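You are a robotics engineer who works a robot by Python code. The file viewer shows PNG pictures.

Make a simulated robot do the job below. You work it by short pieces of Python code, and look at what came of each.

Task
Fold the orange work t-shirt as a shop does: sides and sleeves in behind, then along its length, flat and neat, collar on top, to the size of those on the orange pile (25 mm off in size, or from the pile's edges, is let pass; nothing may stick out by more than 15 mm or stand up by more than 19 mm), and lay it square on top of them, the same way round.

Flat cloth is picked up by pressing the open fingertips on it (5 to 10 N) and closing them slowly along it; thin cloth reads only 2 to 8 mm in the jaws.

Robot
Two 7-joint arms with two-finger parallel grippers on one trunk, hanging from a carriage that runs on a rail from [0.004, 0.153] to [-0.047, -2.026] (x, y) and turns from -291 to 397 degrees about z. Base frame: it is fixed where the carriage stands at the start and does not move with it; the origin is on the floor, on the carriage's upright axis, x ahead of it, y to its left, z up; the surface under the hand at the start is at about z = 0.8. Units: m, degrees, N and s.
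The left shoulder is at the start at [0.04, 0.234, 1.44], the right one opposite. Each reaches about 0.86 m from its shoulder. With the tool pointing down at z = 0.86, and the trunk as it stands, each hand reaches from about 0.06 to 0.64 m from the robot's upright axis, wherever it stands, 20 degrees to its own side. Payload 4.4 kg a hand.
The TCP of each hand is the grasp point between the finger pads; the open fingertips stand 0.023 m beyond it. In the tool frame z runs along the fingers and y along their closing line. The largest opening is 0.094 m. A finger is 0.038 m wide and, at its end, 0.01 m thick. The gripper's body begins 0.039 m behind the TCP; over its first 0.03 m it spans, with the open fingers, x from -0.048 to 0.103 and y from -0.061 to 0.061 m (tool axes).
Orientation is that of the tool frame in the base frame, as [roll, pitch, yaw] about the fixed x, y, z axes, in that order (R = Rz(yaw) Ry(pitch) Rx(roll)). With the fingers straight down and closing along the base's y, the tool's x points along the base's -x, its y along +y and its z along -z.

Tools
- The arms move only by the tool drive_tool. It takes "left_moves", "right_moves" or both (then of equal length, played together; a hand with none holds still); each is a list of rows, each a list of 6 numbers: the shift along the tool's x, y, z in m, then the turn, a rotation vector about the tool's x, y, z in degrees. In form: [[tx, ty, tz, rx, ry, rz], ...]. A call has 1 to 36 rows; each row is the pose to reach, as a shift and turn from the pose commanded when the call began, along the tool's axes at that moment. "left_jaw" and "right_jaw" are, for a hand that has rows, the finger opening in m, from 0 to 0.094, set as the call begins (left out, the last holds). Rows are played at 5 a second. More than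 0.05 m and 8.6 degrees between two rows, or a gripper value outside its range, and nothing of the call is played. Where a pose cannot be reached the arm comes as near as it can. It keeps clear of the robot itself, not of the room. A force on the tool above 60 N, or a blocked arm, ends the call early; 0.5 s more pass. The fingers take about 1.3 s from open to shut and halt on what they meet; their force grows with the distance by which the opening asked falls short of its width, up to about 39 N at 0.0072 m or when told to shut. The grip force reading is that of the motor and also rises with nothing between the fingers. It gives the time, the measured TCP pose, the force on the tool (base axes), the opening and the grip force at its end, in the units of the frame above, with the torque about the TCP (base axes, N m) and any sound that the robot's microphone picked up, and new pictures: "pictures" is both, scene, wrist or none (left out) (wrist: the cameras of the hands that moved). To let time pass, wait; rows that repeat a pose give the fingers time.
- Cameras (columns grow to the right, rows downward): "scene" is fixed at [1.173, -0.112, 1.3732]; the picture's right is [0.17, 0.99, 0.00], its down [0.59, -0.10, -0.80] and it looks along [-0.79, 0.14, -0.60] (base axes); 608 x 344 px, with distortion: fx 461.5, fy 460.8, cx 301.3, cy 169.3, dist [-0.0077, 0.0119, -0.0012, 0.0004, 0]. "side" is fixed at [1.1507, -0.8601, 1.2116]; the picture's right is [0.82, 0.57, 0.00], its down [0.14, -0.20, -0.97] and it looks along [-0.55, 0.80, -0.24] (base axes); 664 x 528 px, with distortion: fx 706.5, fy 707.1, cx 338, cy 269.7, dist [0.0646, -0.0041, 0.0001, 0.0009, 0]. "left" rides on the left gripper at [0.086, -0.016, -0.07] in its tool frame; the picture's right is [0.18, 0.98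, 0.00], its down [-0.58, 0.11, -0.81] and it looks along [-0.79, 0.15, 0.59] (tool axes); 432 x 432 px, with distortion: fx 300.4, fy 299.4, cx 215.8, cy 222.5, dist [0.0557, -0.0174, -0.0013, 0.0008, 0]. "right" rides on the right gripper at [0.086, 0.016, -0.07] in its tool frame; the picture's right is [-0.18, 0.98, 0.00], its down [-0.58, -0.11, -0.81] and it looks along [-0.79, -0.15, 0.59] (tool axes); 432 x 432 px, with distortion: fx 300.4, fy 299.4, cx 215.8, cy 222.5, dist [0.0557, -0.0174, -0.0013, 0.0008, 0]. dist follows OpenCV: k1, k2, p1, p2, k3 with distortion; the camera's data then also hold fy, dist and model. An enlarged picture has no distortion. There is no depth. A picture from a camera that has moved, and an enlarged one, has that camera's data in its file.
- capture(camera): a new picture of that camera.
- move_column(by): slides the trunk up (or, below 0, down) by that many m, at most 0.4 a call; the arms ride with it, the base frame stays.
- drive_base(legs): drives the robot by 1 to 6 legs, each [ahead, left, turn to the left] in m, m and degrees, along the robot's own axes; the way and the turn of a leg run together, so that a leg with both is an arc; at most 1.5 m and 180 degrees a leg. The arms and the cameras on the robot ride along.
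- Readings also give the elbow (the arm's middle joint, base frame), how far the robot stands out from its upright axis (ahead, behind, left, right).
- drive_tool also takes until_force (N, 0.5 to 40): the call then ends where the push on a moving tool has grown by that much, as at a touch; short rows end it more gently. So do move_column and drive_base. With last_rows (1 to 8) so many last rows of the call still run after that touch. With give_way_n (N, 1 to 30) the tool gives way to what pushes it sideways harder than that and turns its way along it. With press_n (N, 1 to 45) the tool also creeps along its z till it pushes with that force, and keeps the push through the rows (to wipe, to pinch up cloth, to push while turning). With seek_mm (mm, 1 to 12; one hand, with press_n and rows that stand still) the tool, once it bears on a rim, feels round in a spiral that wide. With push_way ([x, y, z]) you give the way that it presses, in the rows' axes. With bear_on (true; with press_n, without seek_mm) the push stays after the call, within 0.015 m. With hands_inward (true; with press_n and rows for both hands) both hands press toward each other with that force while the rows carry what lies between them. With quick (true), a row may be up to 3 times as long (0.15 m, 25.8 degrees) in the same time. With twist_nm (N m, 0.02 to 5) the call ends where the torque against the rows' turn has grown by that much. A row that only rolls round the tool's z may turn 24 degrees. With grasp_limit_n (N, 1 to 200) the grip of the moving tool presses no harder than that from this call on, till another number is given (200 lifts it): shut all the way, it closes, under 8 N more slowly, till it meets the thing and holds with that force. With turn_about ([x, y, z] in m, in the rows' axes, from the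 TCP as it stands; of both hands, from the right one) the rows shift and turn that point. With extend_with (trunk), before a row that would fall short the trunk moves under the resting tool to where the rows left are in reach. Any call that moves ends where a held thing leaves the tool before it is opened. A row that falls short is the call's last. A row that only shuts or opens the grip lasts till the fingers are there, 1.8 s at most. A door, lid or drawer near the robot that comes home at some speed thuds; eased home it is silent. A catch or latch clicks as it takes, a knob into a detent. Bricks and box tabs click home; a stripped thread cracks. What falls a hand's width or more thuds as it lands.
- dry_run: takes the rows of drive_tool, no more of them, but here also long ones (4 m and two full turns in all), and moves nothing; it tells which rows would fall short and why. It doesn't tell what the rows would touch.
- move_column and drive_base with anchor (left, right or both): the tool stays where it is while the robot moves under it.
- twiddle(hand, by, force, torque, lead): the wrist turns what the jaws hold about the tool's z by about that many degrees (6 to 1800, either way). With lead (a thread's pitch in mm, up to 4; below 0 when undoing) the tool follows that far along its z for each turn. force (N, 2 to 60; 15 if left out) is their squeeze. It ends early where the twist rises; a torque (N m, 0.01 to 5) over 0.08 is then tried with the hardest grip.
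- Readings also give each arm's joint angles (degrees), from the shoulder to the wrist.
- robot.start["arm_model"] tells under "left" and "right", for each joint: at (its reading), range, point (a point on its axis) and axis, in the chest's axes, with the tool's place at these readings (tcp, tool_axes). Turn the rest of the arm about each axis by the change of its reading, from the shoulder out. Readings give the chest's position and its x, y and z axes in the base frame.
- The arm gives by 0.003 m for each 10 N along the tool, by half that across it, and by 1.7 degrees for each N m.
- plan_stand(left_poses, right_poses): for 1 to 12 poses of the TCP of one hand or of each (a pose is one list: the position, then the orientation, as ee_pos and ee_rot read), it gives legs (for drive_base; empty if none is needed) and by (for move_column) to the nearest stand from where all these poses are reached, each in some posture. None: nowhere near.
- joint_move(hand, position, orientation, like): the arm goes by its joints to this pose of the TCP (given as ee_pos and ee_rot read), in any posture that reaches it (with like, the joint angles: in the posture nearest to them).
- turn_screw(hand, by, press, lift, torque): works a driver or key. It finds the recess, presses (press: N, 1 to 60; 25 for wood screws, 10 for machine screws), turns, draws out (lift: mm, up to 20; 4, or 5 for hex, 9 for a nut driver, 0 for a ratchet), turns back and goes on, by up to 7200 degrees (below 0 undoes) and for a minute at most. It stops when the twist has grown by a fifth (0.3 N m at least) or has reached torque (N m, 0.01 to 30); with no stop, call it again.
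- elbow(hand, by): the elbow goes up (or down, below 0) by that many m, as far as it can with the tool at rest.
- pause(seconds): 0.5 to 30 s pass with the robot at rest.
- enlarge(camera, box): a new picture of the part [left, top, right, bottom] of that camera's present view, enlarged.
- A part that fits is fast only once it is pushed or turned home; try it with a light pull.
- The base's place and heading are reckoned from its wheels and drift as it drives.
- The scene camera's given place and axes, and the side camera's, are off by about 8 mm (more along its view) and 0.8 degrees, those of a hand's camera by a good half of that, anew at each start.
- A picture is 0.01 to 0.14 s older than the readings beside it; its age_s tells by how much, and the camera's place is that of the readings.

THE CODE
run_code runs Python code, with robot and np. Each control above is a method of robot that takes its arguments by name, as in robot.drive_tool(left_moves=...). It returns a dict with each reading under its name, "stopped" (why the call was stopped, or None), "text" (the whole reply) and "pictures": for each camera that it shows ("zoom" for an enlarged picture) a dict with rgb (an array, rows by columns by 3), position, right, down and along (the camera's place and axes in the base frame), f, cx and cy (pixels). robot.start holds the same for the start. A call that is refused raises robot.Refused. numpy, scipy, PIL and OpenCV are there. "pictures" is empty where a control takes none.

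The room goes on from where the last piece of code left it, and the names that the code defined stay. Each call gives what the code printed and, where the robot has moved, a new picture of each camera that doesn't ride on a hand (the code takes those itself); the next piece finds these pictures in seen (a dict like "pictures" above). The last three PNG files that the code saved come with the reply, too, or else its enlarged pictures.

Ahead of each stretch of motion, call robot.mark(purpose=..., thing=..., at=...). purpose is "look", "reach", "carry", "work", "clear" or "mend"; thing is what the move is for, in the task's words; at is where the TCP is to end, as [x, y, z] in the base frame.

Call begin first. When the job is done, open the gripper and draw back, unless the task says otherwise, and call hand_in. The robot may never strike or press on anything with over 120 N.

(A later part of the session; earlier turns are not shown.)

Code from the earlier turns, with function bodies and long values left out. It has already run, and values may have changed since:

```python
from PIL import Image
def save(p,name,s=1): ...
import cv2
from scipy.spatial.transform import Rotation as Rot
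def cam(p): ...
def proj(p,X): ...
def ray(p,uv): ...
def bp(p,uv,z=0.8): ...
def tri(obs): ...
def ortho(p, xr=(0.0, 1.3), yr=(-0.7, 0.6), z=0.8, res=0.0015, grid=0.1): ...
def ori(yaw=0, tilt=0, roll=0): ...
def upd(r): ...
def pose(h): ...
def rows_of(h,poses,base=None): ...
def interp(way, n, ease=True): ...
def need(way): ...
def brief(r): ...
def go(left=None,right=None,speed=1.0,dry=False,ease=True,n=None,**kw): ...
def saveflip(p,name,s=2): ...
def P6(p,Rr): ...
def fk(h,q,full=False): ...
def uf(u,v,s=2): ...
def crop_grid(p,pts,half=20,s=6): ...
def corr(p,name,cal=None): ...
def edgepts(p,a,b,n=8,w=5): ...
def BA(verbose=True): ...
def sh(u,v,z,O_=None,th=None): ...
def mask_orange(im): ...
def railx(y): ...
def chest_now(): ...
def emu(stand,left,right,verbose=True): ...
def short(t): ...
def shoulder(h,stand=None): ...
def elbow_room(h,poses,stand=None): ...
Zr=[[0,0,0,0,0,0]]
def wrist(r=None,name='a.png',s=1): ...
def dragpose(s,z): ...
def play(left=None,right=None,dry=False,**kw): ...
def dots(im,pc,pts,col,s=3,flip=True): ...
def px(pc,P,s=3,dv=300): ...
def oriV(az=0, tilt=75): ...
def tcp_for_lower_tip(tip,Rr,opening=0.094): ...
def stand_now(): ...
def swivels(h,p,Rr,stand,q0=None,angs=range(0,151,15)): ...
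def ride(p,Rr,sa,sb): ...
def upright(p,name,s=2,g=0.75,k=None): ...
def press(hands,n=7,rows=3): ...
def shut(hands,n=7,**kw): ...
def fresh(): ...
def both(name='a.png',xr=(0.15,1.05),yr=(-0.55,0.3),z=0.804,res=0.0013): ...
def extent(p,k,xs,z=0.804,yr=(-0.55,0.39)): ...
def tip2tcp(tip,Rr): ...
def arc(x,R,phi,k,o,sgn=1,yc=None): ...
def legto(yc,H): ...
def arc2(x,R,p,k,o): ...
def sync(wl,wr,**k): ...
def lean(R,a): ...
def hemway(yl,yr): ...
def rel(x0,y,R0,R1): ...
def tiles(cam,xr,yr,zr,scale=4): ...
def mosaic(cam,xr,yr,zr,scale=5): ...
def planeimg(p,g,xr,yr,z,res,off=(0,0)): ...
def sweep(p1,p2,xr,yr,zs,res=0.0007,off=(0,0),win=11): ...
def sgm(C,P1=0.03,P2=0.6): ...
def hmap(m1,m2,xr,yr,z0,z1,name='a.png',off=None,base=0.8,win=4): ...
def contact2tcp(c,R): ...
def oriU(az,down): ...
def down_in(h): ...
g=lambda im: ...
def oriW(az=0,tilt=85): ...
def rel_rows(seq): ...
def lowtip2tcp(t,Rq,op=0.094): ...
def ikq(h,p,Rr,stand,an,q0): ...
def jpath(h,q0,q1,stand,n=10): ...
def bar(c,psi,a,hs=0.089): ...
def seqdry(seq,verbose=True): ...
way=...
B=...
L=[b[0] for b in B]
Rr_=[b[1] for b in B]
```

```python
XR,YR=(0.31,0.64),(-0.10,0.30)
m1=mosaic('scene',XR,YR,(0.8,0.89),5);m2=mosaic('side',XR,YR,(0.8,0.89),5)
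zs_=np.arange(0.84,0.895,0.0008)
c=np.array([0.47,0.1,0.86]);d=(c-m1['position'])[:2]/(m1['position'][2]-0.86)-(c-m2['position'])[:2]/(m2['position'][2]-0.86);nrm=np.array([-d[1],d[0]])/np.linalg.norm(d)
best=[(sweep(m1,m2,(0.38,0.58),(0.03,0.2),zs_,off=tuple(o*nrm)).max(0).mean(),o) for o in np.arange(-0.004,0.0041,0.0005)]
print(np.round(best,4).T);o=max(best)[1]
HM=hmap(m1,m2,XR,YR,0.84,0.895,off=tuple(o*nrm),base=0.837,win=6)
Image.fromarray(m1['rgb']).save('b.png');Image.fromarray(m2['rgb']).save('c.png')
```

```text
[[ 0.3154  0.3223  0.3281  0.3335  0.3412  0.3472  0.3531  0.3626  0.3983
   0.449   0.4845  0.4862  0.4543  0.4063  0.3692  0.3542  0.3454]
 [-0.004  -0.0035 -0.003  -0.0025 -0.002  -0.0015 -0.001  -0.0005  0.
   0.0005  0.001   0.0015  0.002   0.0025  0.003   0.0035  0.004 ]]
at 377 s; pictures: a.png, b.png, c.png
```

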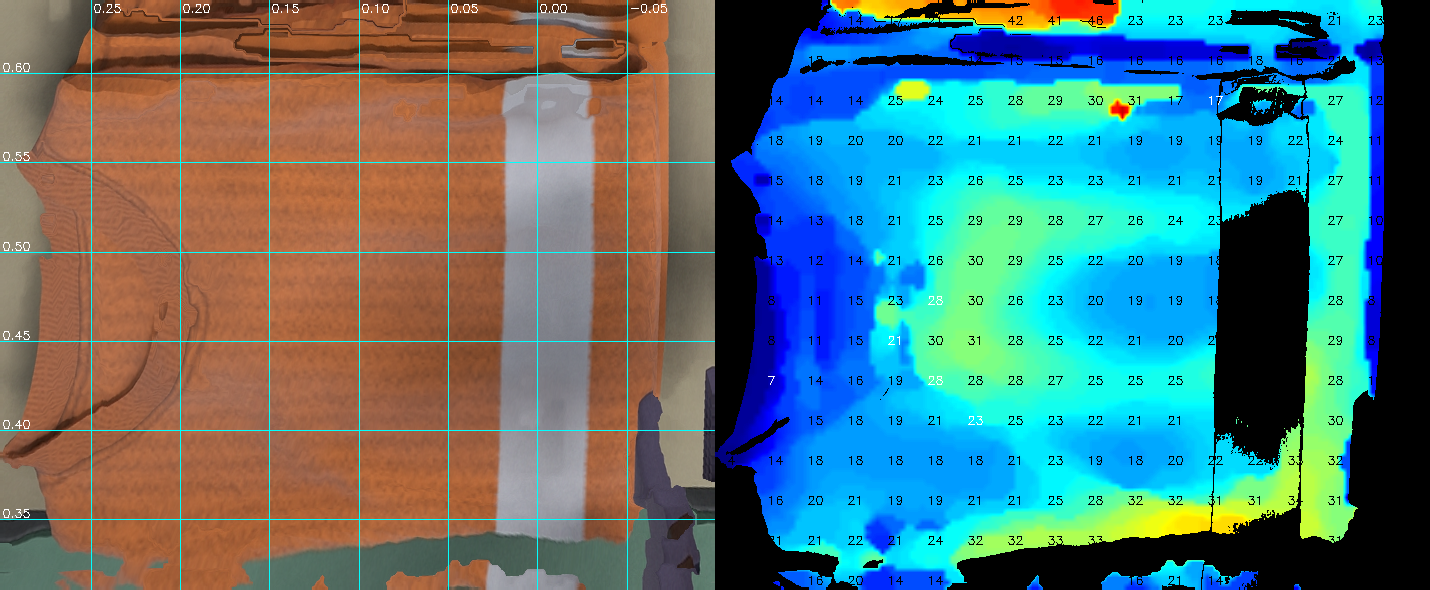

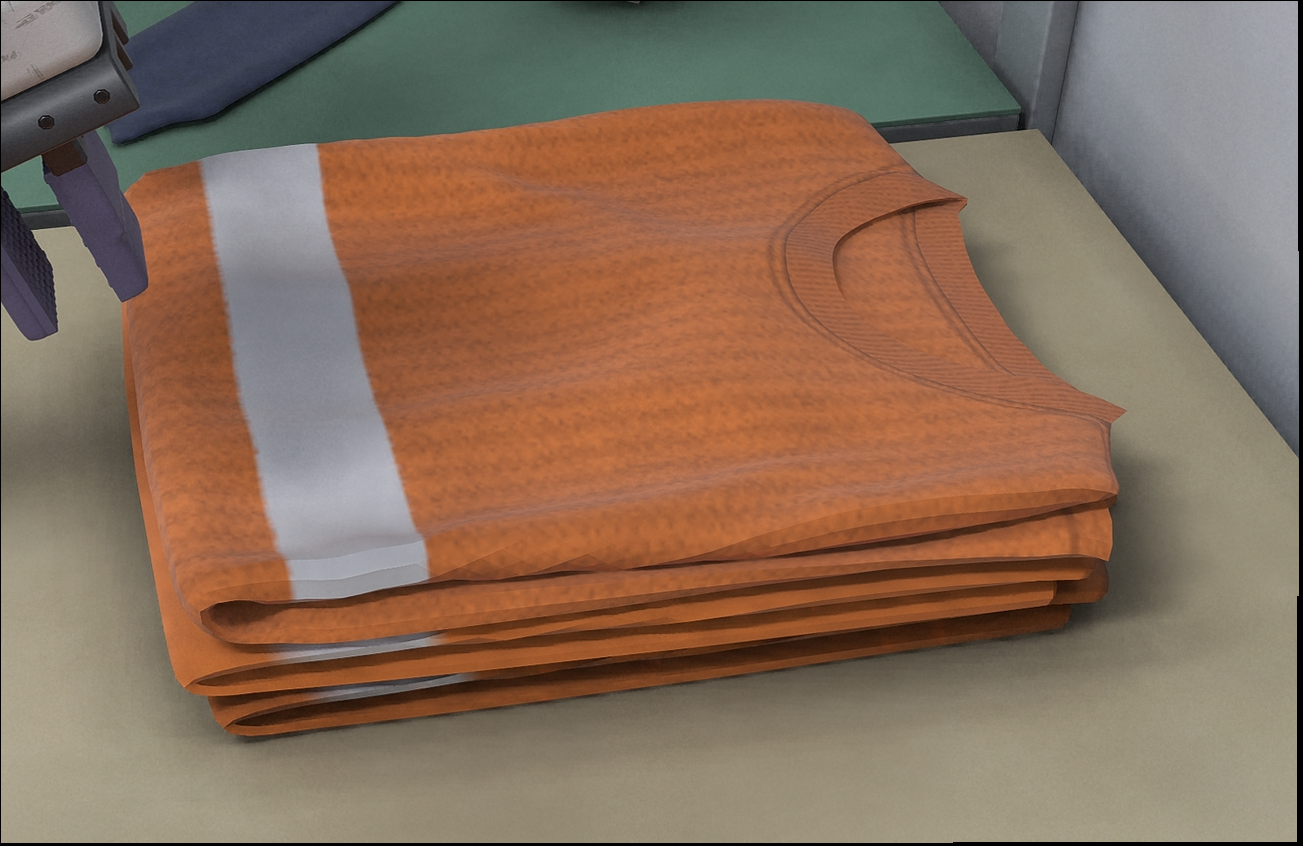

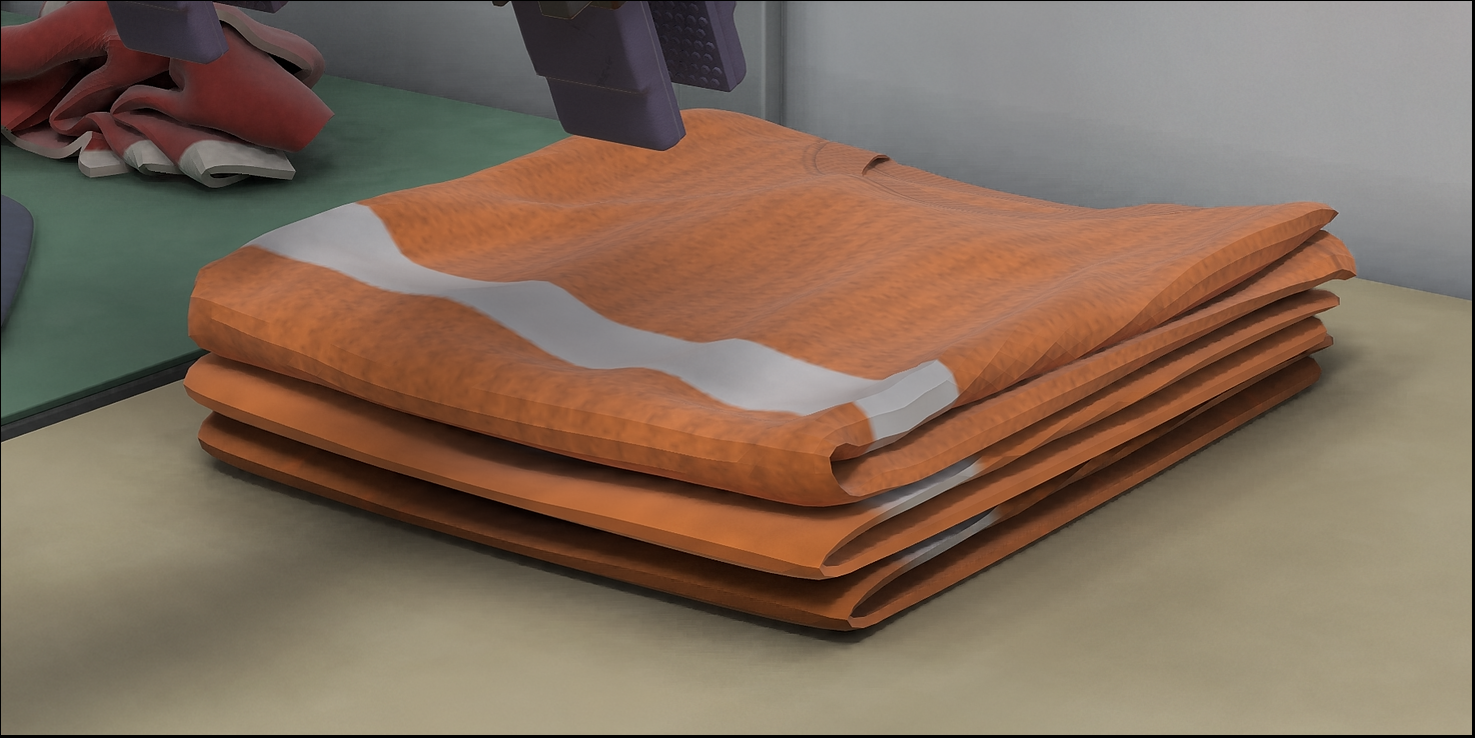

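```python
for n_,a,b in(('shoulder far',(1117,493),(1337,215)),('hem far',(1110,558),(1355,275)),('fold far',(201,612),(832,458)),('fold near',(146,173),(198,272)),
              ('stripe near 1',(201,161),(243,246)),('stripe near 2',(318,144),(357,203)),('T fold far',(188,685),(822,570)),('T shoulder far',(1096,572),(1338,300)),('M fold far',(226,728),(850,620)),('collar tip near',(965,203),(890,158))):
    X,e=tri([(m1,a),(m2,b)]);print(n_,X.round(4),e)
# near silhouette: height if the edge were at x
for uv in((450,134),(600,112),(700,102),(780,100),(850,112),(885,140)):
    c,v=ray(m1,uv);v=v[0];print(uv,[(x,(c+v*(x-c[0])/v[0])[1:].round(3).tolist()) for x in(0.32,0.335,0.35)])
for uv in((450,182),(560,138),(700,109),(760,119)):
    c,v=ray(m2,uv);v=v[0];print('side',uv,[(x,(c+v*(x-c[0])/v[0])[1:].round(3).tolist()) for x in(0.32,0.335,0.35)])
for uv in((1125,410),(965,203)):
    print([bp(m1,uv,z)[0].round(3) for z in(0.845,0.855,0.865)])
```

```text
shoulder far [0.6109 0.2581 0.863 ] [array([0.8, 2.3]), array([-1.6, -1.7])]
hem far [0.6209 0.2547 0.8427] [array([0.6, 1.9]), array([-1.3, -1.4])]
fold far [ 0.6065 -0.0607  0.8617] [array([0.2, 0.8]), array([-0.6, -0.7])]
fold near [ 0.3393 -0.048   0.8678] [array([0.3, 0.9]), array([-0.6, -1. ])]
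stripe near 1 [ 0.338  -0.0245  0.8707] [array([-0.1, -0.3]), array([0.2, 0.3])]
stripe near 2 [0.3456 0.0246 0.8766] [array([0.4, 1.3]), array([-0.9, -1.4])]
T fold far [ 0.607  -0.0667  0.8293] [array([0.6, 2.4]), array([-1.8, -2.2])]
T shoulder far [0.6152 0.254  0.832 ] [array([0.2, 0.6]), array([-0.4, -0.5])]
M fold far [ 0.6096 -0.0551  0.81  ] [array([0.3, 1. ]), array([-0.8, -0.9])]
collar tip near [0.3901 0.2985 0.8402] [array([-0. , -0.1]), array([0.1, 0.1])]
(450, 134) [(0.32, [0.087, 0.86]), (0.335, [0.084, 0.869]), (0.35, [0.08, 0.878])]
(600, 112) [(0.32, [0.155, 0.863]), (0.335, [0.15, 0.872]), (0.35, [0.145, 0.881])]
(700, 102) [(0.32, [0.201, 0.862]), (0.335, [0.195, 0.871]), (0.35, [0.19, 0.88])]
(780, 100) [(0.32, [0.238, 0.859]), (0.335, [0.232, 0.868]), (0.35, [0.226, 0.877])]
(850, 112) [(0.32, [0.272, 0.849]), (0.335, [0.265, 0.858]), (0.35, [0.258, 0.867])]
(885, 140) [(0.32, [0.291, 0.832]), (0.335, [0.284, 0.841]), (0.35, [0.277, 0.851])]
side (450, 182) [(0.32, [0.105, 0.862]), (0.335, [0.087, 0.868]), (0.35, [0.07, 0.874])]
side (560, 138) [(0.32, [0.171, 0.865]), (0.335, [0.152, 0.871]), (0.35, [0.133, 0.877])]
side (700, 109) [(0.32, [0.262, 0.858]), (0.335, [0.242, 0.864]), (0.35, [0.222, 0.871])]
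side (760, 119) [(0.32, [0.305, 0.845]), (0.335, [0.284, 0.851]), (0.35, [0.263, 0.858])]
[array([0.545, 0.296, 0.845]), array([0.557, 0.288, 0.855]), array([0.569, 0.281, 0.865])]
[array([0.397, 0.295, 0.845]), array([0.412, 0.287, 0.855]), array([0.426, 0.28 , 0.865])]
at 377 s; pictures: none, as the robot has not moved
```

```python
def near_profile(name=None):
    m1=mosaic('scene',XR,YR,(0.8,0.89),5)
    im=m1['rgb'];mk=mask_orange(im)|((im.min(2)>120)&(im[...,2].astype(int)>=im[...,1]-3))
    out=[]
    for y in np.arange(-0.04,0.25,0.02):
        zz=np.arange(0.895,0.84,-0.0005);uv=proj(m1,np.c_[np.full_like(zz,0.338),np.full_like(zz,y),zz]).round().astype(int)
        ok=(uv[:,1]>=0);v=np.array([mk[b,a] if o else False for (a,b),o in zip(uv,ok)]);i=np.argmax(np.convolve(v,np.ones(4),'valid')==4)
        out.append(int(round((zz[i]-0.837)*1000)))
    if name: Image.fromarray(im).save(name)
    return out
print('y  ',np.arange(-0.04,0.25,0.02).round(2));print('before',near_profile())
robot.mark(purpose='work',thing='near side fold of the orange t-shirt (pat flat)',at=[0.349,0.015,0.866])
R0_=ori(0)
W=interp([pose('left'),(np.array([0.352,0.005,0.935]),R0_),(np.array([0.349,0.015,0.905]),R0_),(np.array([0.349,0.015,0.866]),R0_)],8)
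if play(W,dry=True):
    r=play(W,left_jaw=0.04)
    r=upd(robot.drive_tool(left_moves=Zr*4,press_n=11,pictures='wrist'));brief(r)
    i0=r['pictures']['left']['rgb'][::-1,::-1]
    r=go(left=[([0.349,0.018,0.90],R0_),([0.35,0.075,0.945],R0_)],n=4,pictures='wrist')
    Image.fromarray(np.hstack([i0,r['pictures']['left']['rgb'][::-1,::-1]])).resize((1296,648),Image.LANCZOS).save('a.png')
    print('after',near_profile('b.png'))
    z=robot.enlarge(camera='side',box=[180,220,480,400])['pictures']['zoom'];Image.fromarray(z['rgb']).resize((1328,int(1328*z['rgb'].shape[0]/z['rgb'].shape[1])),Image.LANCZOS).save('c.png')
```

```text
y   [-0.04 -0.02  0.    0.02  0.04  0.06  0.08  0.1   0.12  0.14  0.16  0.18
  0.2   0.22  0.24]
before [32, 36, 37, 37, 36, 35, 34, 34, 34, 35, 36, 37, 36, 34, 31]
every row is in reach
stopped: None t 379.1
left [0.3496, 0.0145, 0.8704] [-179.9, 0.3, -180.0] F [-3.7, 0.2, 15.2] open 0.0398 grip 0.0 q [63.2, 4.2, -93.5, 87.0, 63.3, -83.3, 37.4] elb [0.076, 0.188, 1.082]
right [0.5613, -0.093, 0.9861] [-157.9, -0.4, -1.5] F [-0.8, -0.3, 3.1] open 0.0204 grip 0.1 q [50.9, 65.0, -61.3, 113.1, 71.0, -67.2, -86.4] elb [0.539, -0.481, 1.15]
base [-0.0043, -0.243, 47.8] chest [-0.0055, -0.2437, 1.2533]
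stopped: None t 380.0
left [0.3496, 0.0144, 0.8709] [-179.9, 0.3, -180.0] F [-2.3, 0.8, 10.9] open 0.0398 grip 0.0 q [63.2, 4.1, -93.4, 87.1, 63.3, -83.4, 37.5] elb [0.076, 0.188, 1.082]
right [0.5612, -0.0931, 0.986] [-157.9, -0.4, -1.5] F [-0.7, -0.2, 3.1] open 0.0204 grip 0.0 q [50.9, 65.0, -61.2, 113.1, 71.1, -67.2, -86.4] elb [0.539, -0.481, 1.149]
base [-0.0043, -0.243, 47.8] chest [-0.0055, -0.2438, 1.2531]
stopped: None t 381.3
left [0.3491, 0.0745, 0.9417] [-179.9, -0.2, 179.9] F [1.5, 0.6, 0.5] open 0.0398 grip 0.1 q [69.4, 9.8, -87.9, 90.2, 69.9, -88.7, 32.4] elb [0.06, 0.225, 1.122]
right [0.5613, -0.0936, 0.9862] [-157.9, -0.4, -1.5] F [-1.1, 1.1, 2.8] open 0.0204 grip 0.1 q [50.9, 65.1, -61.2, 113.2, 71.1, -67.2, -86.4] elb [0.539, -0.481, 1.15]
base [-0.0043, -0.243, 47.8] chest [-0.0055, -0.2441, 1.253]
after [33, 30, 29, 29, 27, 28, 31, 32, 33, 34, 36, 37, 36, 34, 31]
at 381 s; pictures: scene, side, a.png, b.png, c.png
```

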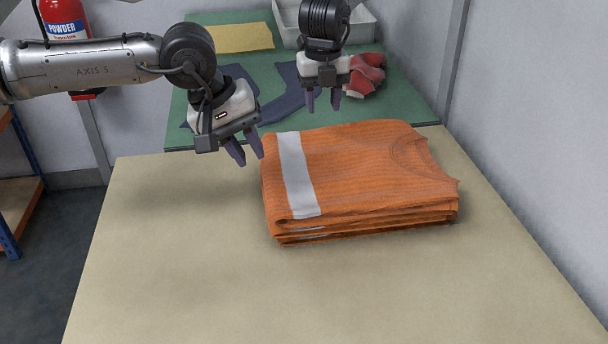

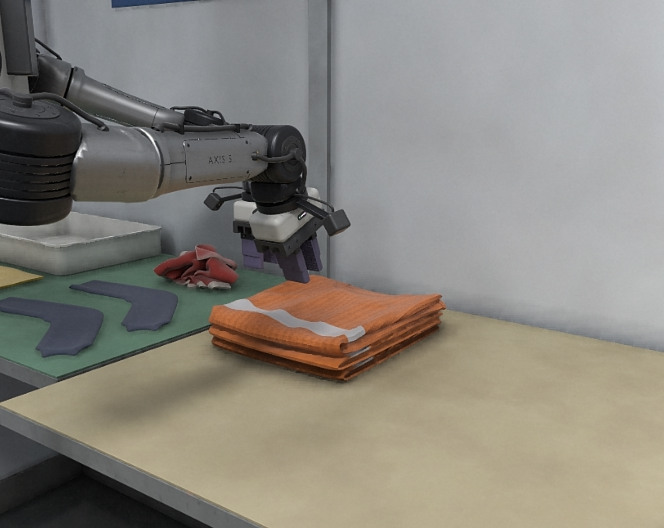

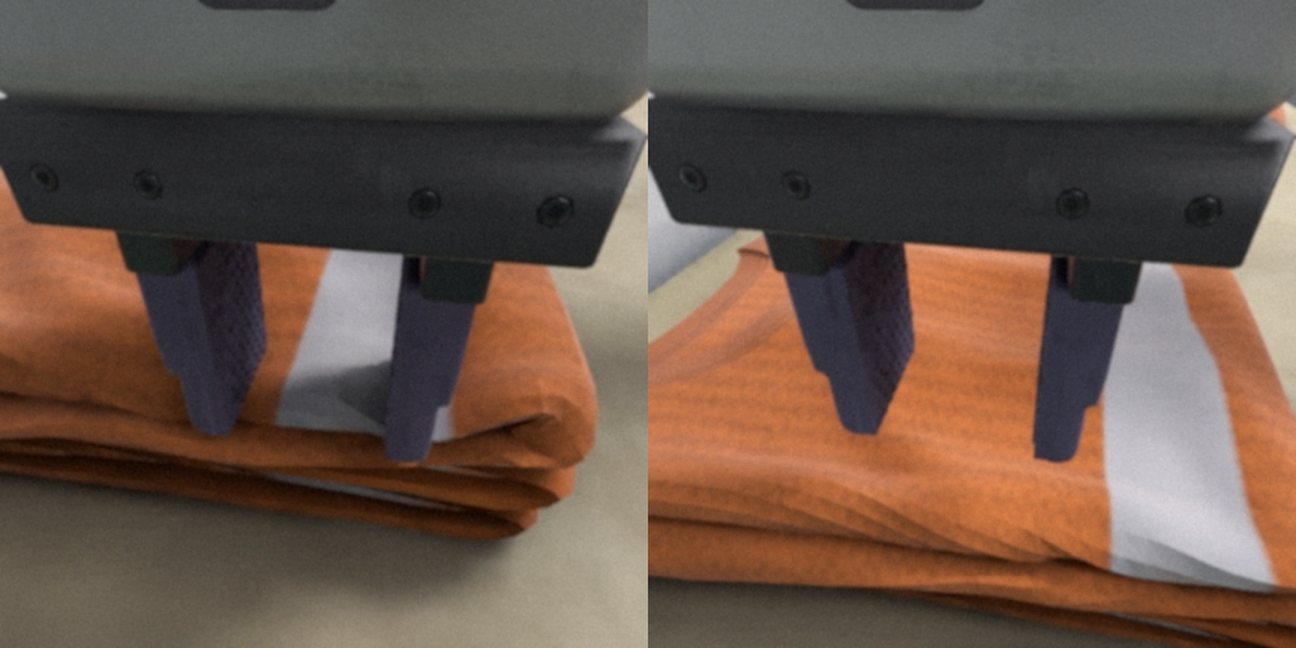

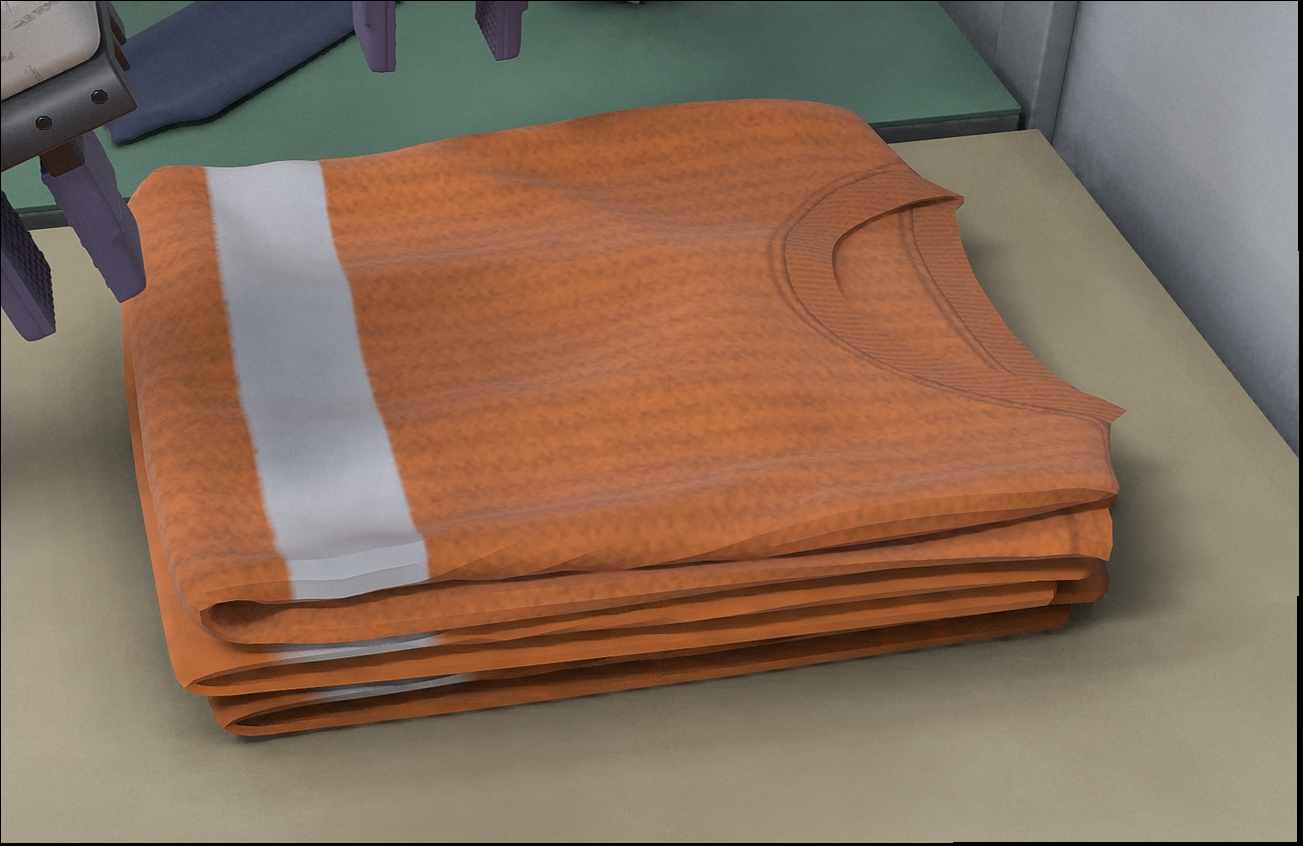

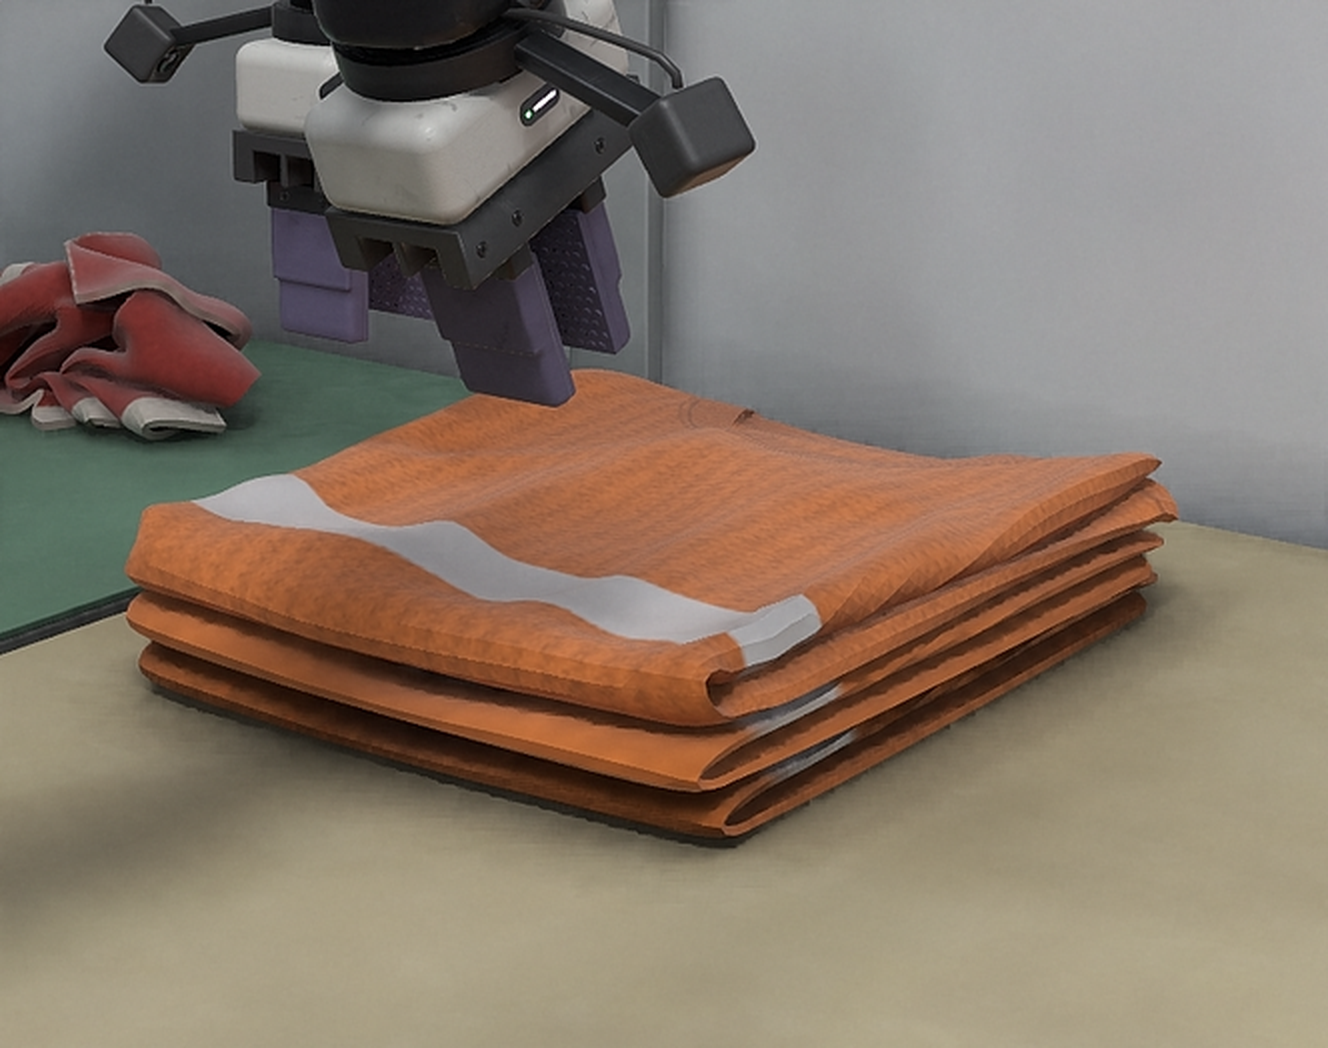

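```python
robot.mark(purpose='work',thing='side folds of the orange t-shirt (pat flat)',at=[0.346,0.185,0.868])
R180=ori(180)
L,Rr_=sync([([0.347,0.17,0.935],R0_),([0.346,0.185,0.905],R0_),([0.346,0.185,0.867],R0_)],[([0.588,0.05,0.94],R180),([0.593,0.075,0.905],R180),([0.593,0.075,0.867],R180)],n=9)
print(elbow_room('left',L),elbow_room('right',Rr_))
if play(L,Rr_,dry=True):
    r=play(L,Rr_,left_jaw=0.044,right_jaw=0.054)
    r=upd(robot.drive_tool(left_moves=Zr*3,right_moves=Zr*3,press_n=11));brief(r)
    L,Rr_=sync([([0.346,0.185,0.905],R0_),([0.39,0.17,0.975],R0_)],[([0.593,0.075,0.905],R180),([0.585,-0.04,0.965],lean(ori(90),0)*Rot.identity() if False else ori(180)),([0.57,-0.15,0.985],ori(180))],n=8)
    r=play(L,Rr_)
    print('after',near_profile())
    m1=mosaic('scene',XR,YR,(0.8,0.89),5);m2=mosaic('side',XR,YR,(0.8,0.89),5)
    HM=hmap(m1,m2,XR,YR,0.84,0.895,off=tuple(0.0013*nrm),base=0.837,win=6)
    Image.fromarray(m1['rgb']).save('b.png');Image.fromarray(m2['rgb']).save('c.png')
```

```text
reach max 0.597, elbow y max 0.256, z min 0.955 reach max 0.639, elbow y max -0.004, z min 0.926
every row is in reach
stopped: None t 383.6
left [0.3465, 0.1855, 0.8707] [-179.9, -0.2, 179.9] F [-2.8, -0.5, 11.8] open 0.0438 grip 0.1 q [66.1, 14.1, -88.9, 74.1, 68.9, -79.4, 14.0] elb [0.031, 0.235, 1.104]
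right [0.5925, 0.0762, 0.8704] [-179.8, 0.1, 0.0] F [-0.9, -0.6, 9.5] open 0.0542 grip 0.0 q [61.8, 26.0, -72.9, 59.8, 66.5, -80.6, -100.4] elb [0.507, -0.234, 1.097]
base [-0.0043, -0.243, 47.8] chest [-0.0052, -0.2439, 1.254]
stopped: None t 384.4
left [0.3465, 0.1857, 0.8708] [-179.9, 0.0, -179.7] F [-2.4, -2.0, 10.1] open 0.0438 grip 0.1 q [66.1, 14.1, -88.8, 74.3, 68.8, -79.4, 14.4] elb [0.031, 0.235, 1.104]
right [0.5928, 0.0765, 0.8702] [-179.8, 0.2, 0.0] F [-2.2, -1.1, 10.2] open 0.0542 grip 0.1 q [61.9, 26.0, -72.9, 59.6, 66.5, -80.6, -100.6] elb [0.507, -0.233, 1.097]
base [-0.0043, -0.243, 47.8] chest [-0.0051, -0.244, 1.2535]
Traceback (most recent call last):
  File "code139", line 8, in <module>
    L,Rr_=sync([([0.346,0.185,0.905],R0_),([0.39,0.17,0.975],R0_)],[([0.593,0.075,0.905],R180),([0.585,-0.04,0.965],lean(ori(90),0)*Rot.identity() if False else ori(180)),([0.57,-0.15,0.985],ori(180))],n=8)
          ~~~~^^^^^^^^^^^^^^^^^^^^^^^^^^^^^^^^^^^^^^^^^^^^^^^^^^^^^^^^^^^^^^^^^^^^^^^^^^^^^^^^^^^^^^^^^^^^^^^^^^^^^^^^^^^^^^^^^^^^^^^^^^^^^^^^^^^^^^^^^^^^^^^^^^^^^^^^^^^^^^^^^^^^^^^^^^^^^^^^^^^^^^^^^^^^^^^^
  File "code89", line 2, in sync
    def sync(wl,wr,**k): return _sync0([(np.array(p,float),R) for p,R in wl],[(np.array(p,float),R) for p,R in wr],**k)
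                                ~~~~~~^^^^^^^^^^^^^^^^^^^^^^^^^^^^^^^^^^^^^^^^^^^^^^^^^^^^^^^^^^^^^^^^^^^^^^^^^^^^^^^^^
  File "code61", line 10, in sync
    P=np.array([w[0] for w in W_],float);sl=Slerp(s,Rot.concatenate([w[1] for w in W_]))
                                            ~~~~~^^^^^^^^^^^^^^^^^^^^^^^^^^^^^^^^^^^^^^^
ValueError: Expected number of rotations to be equal to number of timestamps given, got 4 rotations and 3 timestamps.
at 384 s; pictures: scene, side
```

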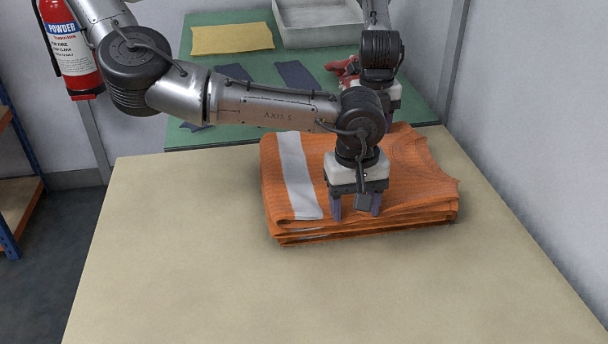

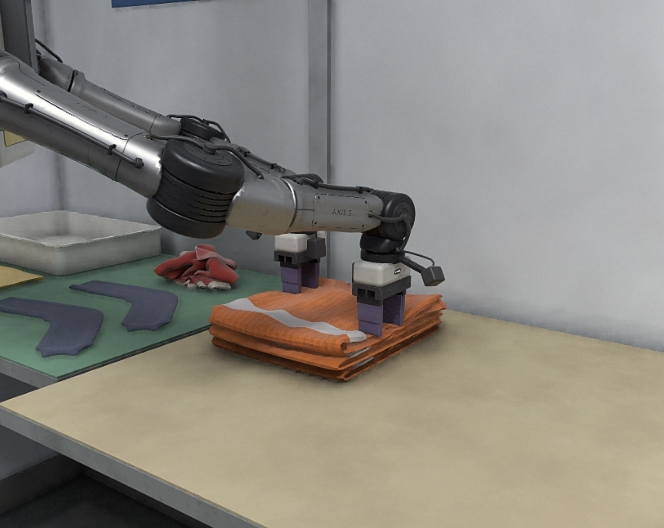

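```python
robot.mark(purpose='clear',thing='orange t-shirt on the pile shirts',at=[0.41,0.19,1.0])
L,Rr_=sync([([0.346,0.185,0.905],R0_),([0.37,0.187,0.96],R0_),([0.41,0.19,1.0],R0_)],[([0.593,0.075,0.905],R180),bar([0.48,-0.01,0.94],90,12)[1],bar([0.43,-0.14,0.965],90,35)[1]],n=9)
if play(L,Rr_,dry=True):
    r=play(L,Rr_,left_jaw=0.0,right_jaw=0.094)
    print('after',near_profile())
    m1=mosaic('scene',XR,YR,(0.8,0.89),5);m2=mosaic('side',XR,YR,(0.8,0.89),5)
    HM=hmap(m1,m2,XR,YR,0.84,0.895,off=tuple(0.0013*nrm),base=0.837,win=6)
    Image.fromarray(m1['rgb']).save('b.png');Image.fromarray(m2['rgb']).save('c.png')
```

```text
every row is in reach
stopped: None t 386.8
left [0.4092, 0.189, 0.9969] [179.8, 0.1, 179.7] F [1.1, -0.8, 0.0] open 0.0 grip 30.4 q [76.7, 6.9, -83.6, 66.8, 75.7, -89.1, 11.2] elb [0.084, 0.224, 1.1709]
right [0.5186, -0.1539, 0.9806] [-145.3, 0.1, 0.2] F [0.4, 0.5, 2.2] open 0.094 grip 0.0 q [38.1, 79.5, -59.5, 126.2, 67.8, -43.8, -84.8] elb [0.511, -0.5639, 1.189]
base [-0.0043, -0.243, 47.8] chest [-0.0054, -0.2441, 1.2541]
after [33, 31, 30, 29, 29, 30, 32, 32, 34, 33, 31, 32, 31, 29, 28]
at 387 s; pictures: scene, side, a.png, b.png, c.png
```

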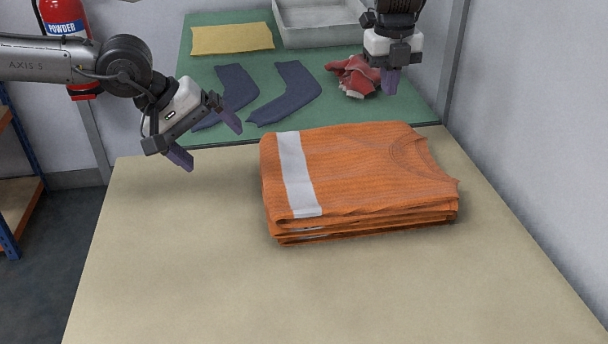

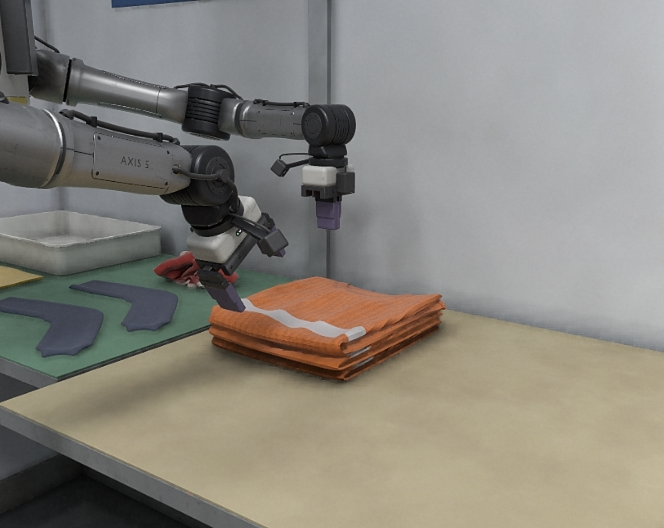

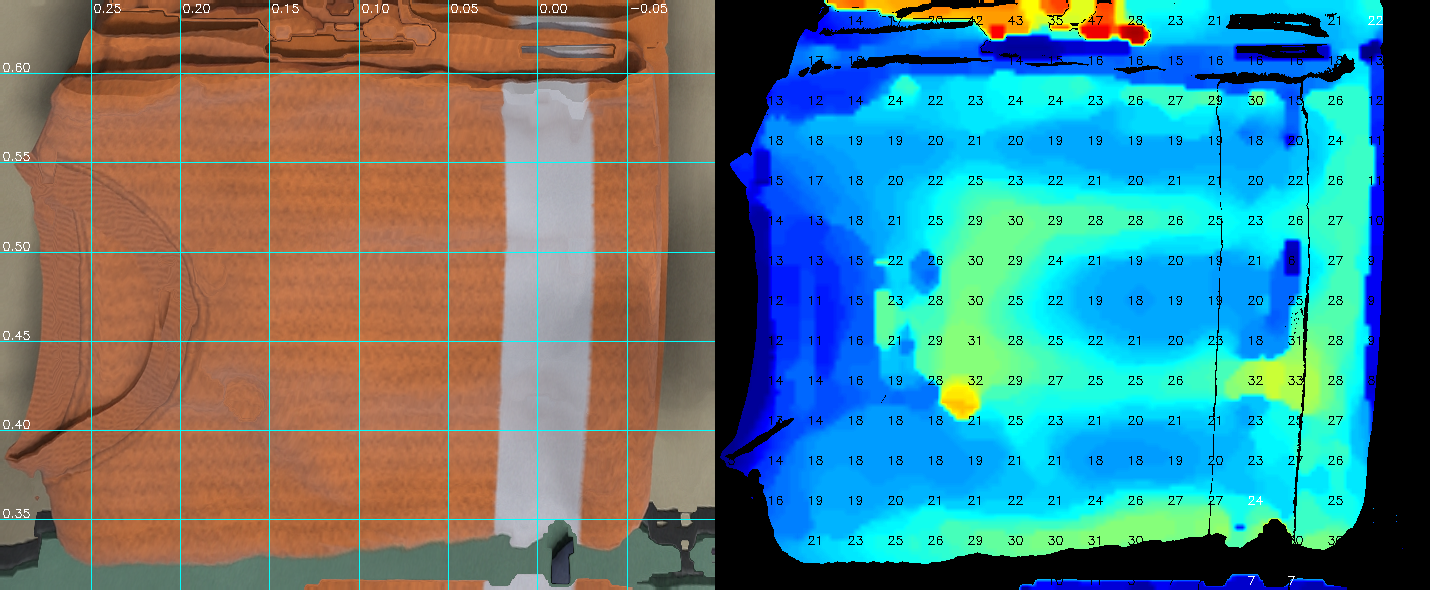

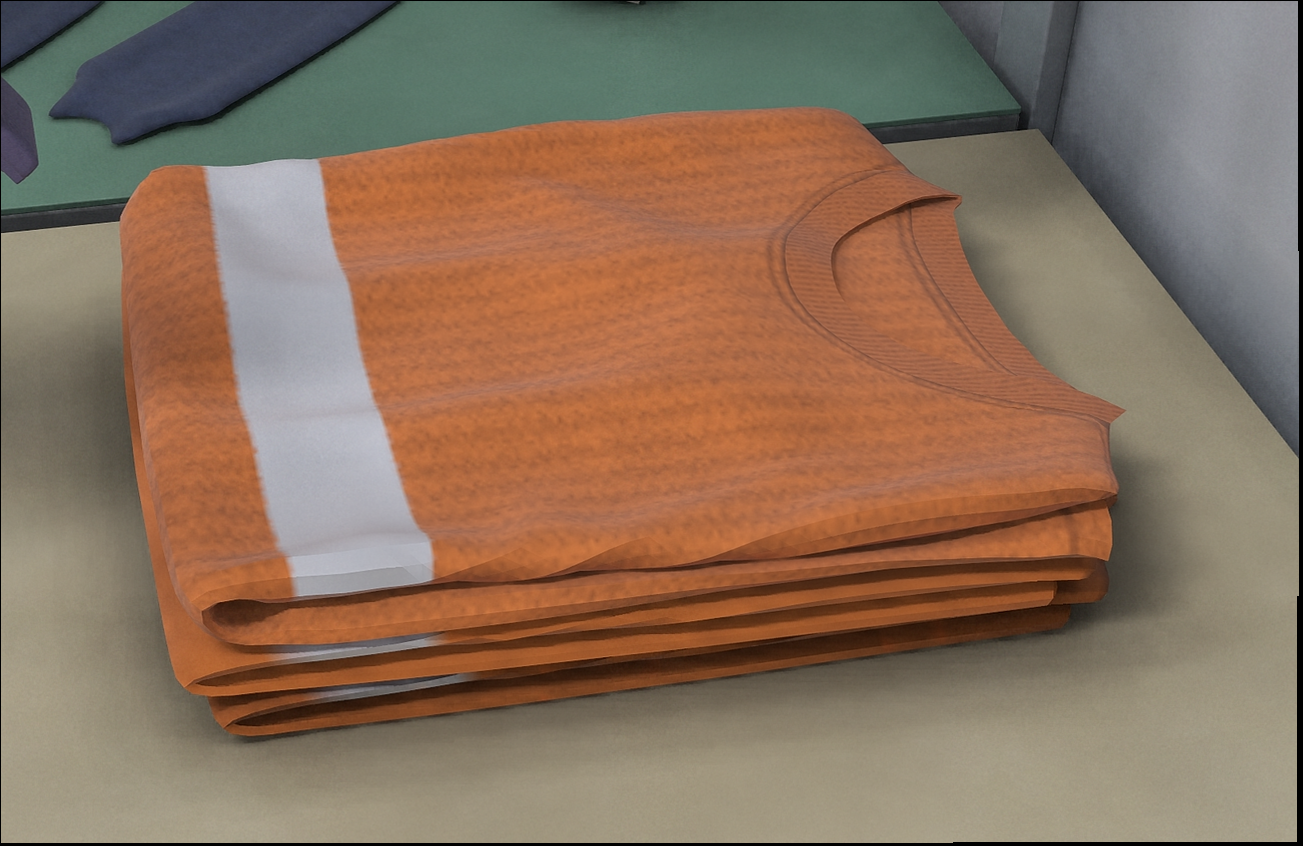

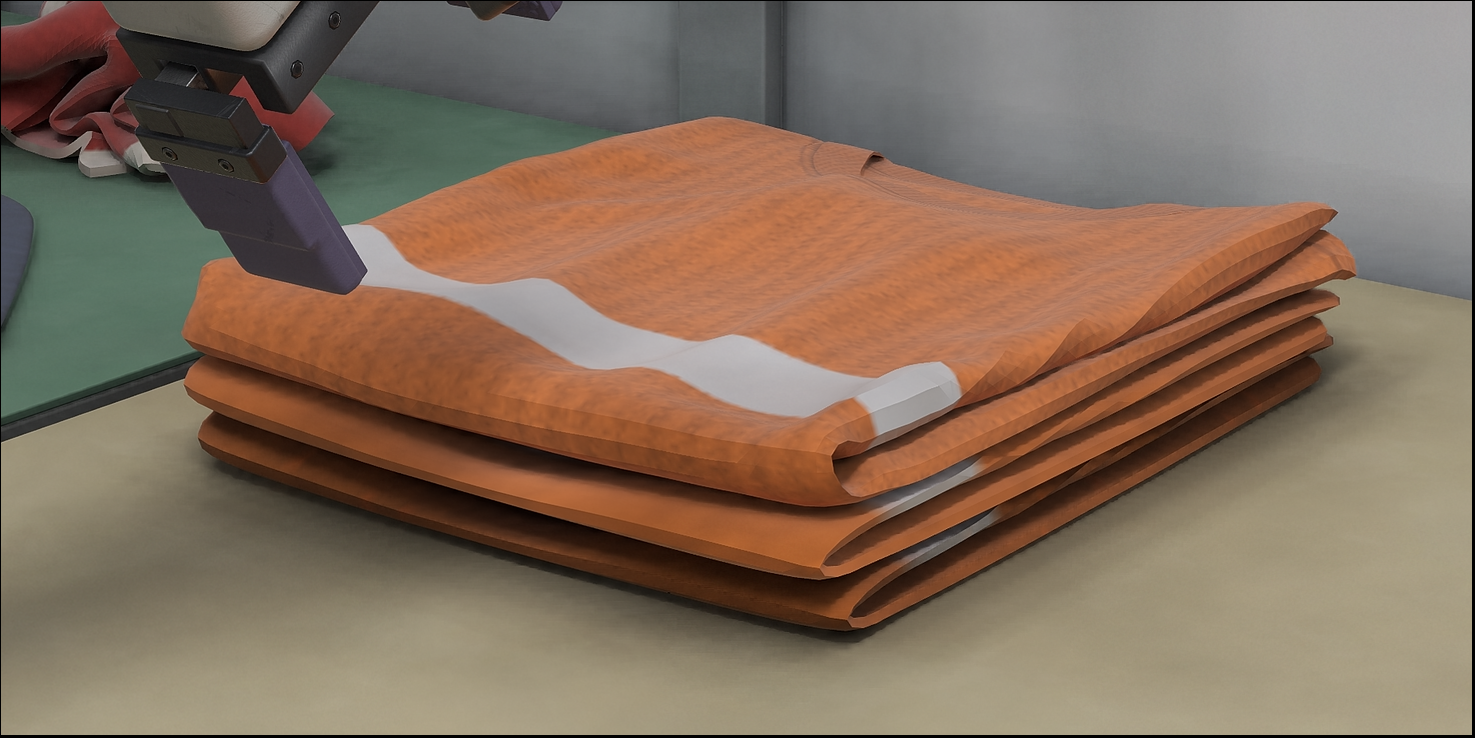

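```python
S4=(-0.28,12,1.254)
for a in np.linspace(0,1,4):
    s=(-0.244+a*(-0.036),47.8+a*(12-47.8),1.254);print(elbow_room('left',[pose('left')],s),'|',elbow_room('right',[pose('right')],s))
Rp=ori(0,0,-8);print(Rp.apply([0,0,1]))
def pusher(cy,z=0.804,x=0.474,Rq=None):
    Rq=Rq or Rp
    return (np.array([x,cy,z])-Rq.apply([0,-0.010,0.023]),Rq)
wl=[pose('left'),(np.array([0.47,0.28,0.96]),ori(0,0,-5)),pusher(0.30,0.88),pusher(0.298),pusher(0.27)]
emu(S4,wl,None);print(elbow_room('left',interp(wl,20),S4),[ (w[0]-0.162*w[1].apply([0,0,1])).round(3) for w in wl])
```

```text
reach max 0.620, elbow y max 0.229, z min 1.039 | reach max 0.375, elbow y max -0.016, z min 0.893
reach max 0.576, elbow y max 0.268, z min 1.004 | reach max 0.420, elbow y max -0.063, z min 0.907
reach max 0.533, elbow y max 0.296, z min 0.976 | reach max 0.472, elbow y max -0.110, z min 0.926
reach max 0.493, elbow y max 0.310, z min 0.955 | reach max 0.525, elbow y max -0.154, z min 0.951
[ 1.23259516e-32 -1.39173101e-01 -9.90268069e-01]
(-0.28, 12, 1.254) every row is in reach
reach max 0.673, elbow y max 0.309, z min 0.958 [array([0.409, 0.188, 1.159]), array([0.47 , 0.294, 1.121]), array([0.474, 0.336, 1.062]), array([0.474, 0.334, 0.986]), array([0.474, 0.306, 0.986])]
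at 387 s; pictures: scene, side
```

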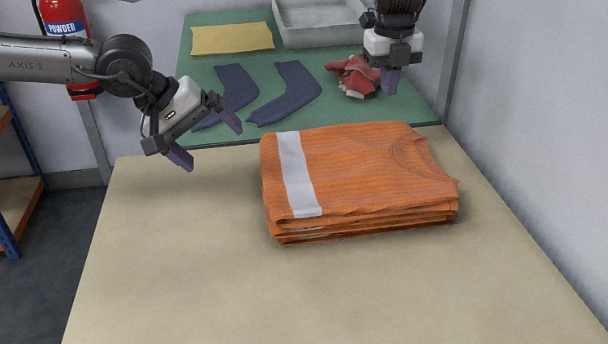

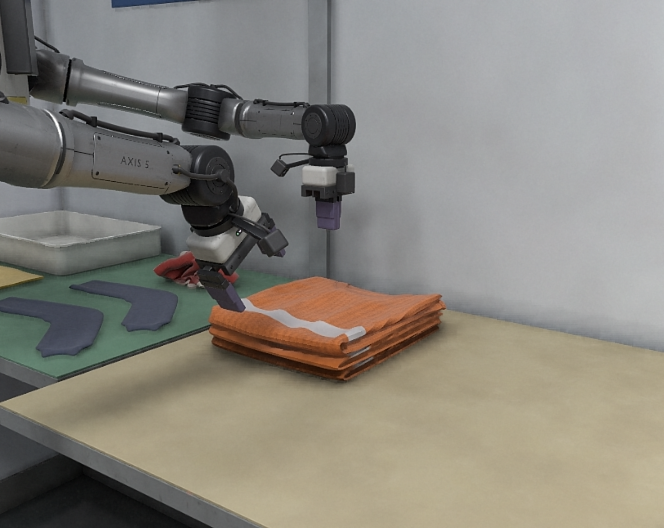

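```python
robot.mark(purpose='reach',thing='collar end of the pile shirts under the t-shirt',at=[0.474,0.305,0.827])
r=upd(robot.drive_base(legs=[legto(-0.285,13)],anchor='both'));brief(r)
F=fresh();sc=corr(F['scene'],'scene');sd=corr(F['side'],'side')
z=robot.enlarge(camera='scene',box=[340,20,460,110])['pictures']['zoom'];zc=corr(z,'scene');im=z['rgb'].copy()
p,R=pose('left')
for u,v in proj(zc,[p+R.apply([sx,sy,0.023]) for sx in(-0.019,0.019) for sy in(-0.01,0.01)]): cv2.circle(im,(int(round(u)),int(round(v))),2,(0,255,0),-1)
Image.fromarray(im).save('a.png')
z=robot.enlarge(camera='side',box=[270,140,390,250])['pictures']['zoom'];zc=corr(z,'side');im=z['rgb'].copy()
for u,v in proj(zc,[p+R.apply([sx,sy,0.023]) for sx in(-0.019,0.019) for sy in(-0.01,0.01)]): cv2.circle(im,(int(round(u)),int(round(v))),2,(0,255,0),-1)
Image.fromarray(im).save('b.png')
```

```text
stopped: None t 392.2
left [0.4083, 0.1903, 0.9968] [179.8, 0.3, -179.8] F [0.5, -0.4, -0.2] open 0.0 grip 30.6 q [69.2, 60.9, -77.4, 100.2, 78.9, -86.0, 25.7] elb [0.101, 0.301, 1.186]
right [0.5187, -0.1531, 0.9801] [-145.1, -0.2, 0.3] F [-0.1, 1.0, 1.1] open 0.094 grip 0.1 q [59.3, 23.7, -69.6, 94.1, 71.0, -64.1, -105.4] elb [0.415, -0.555, 1.082]
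base [-0.0051, -0.285, 13.2] chest [-0.0068, -0.285, 1.2537]
at 392 s; pictures: scene, side, a.png, b.png
```

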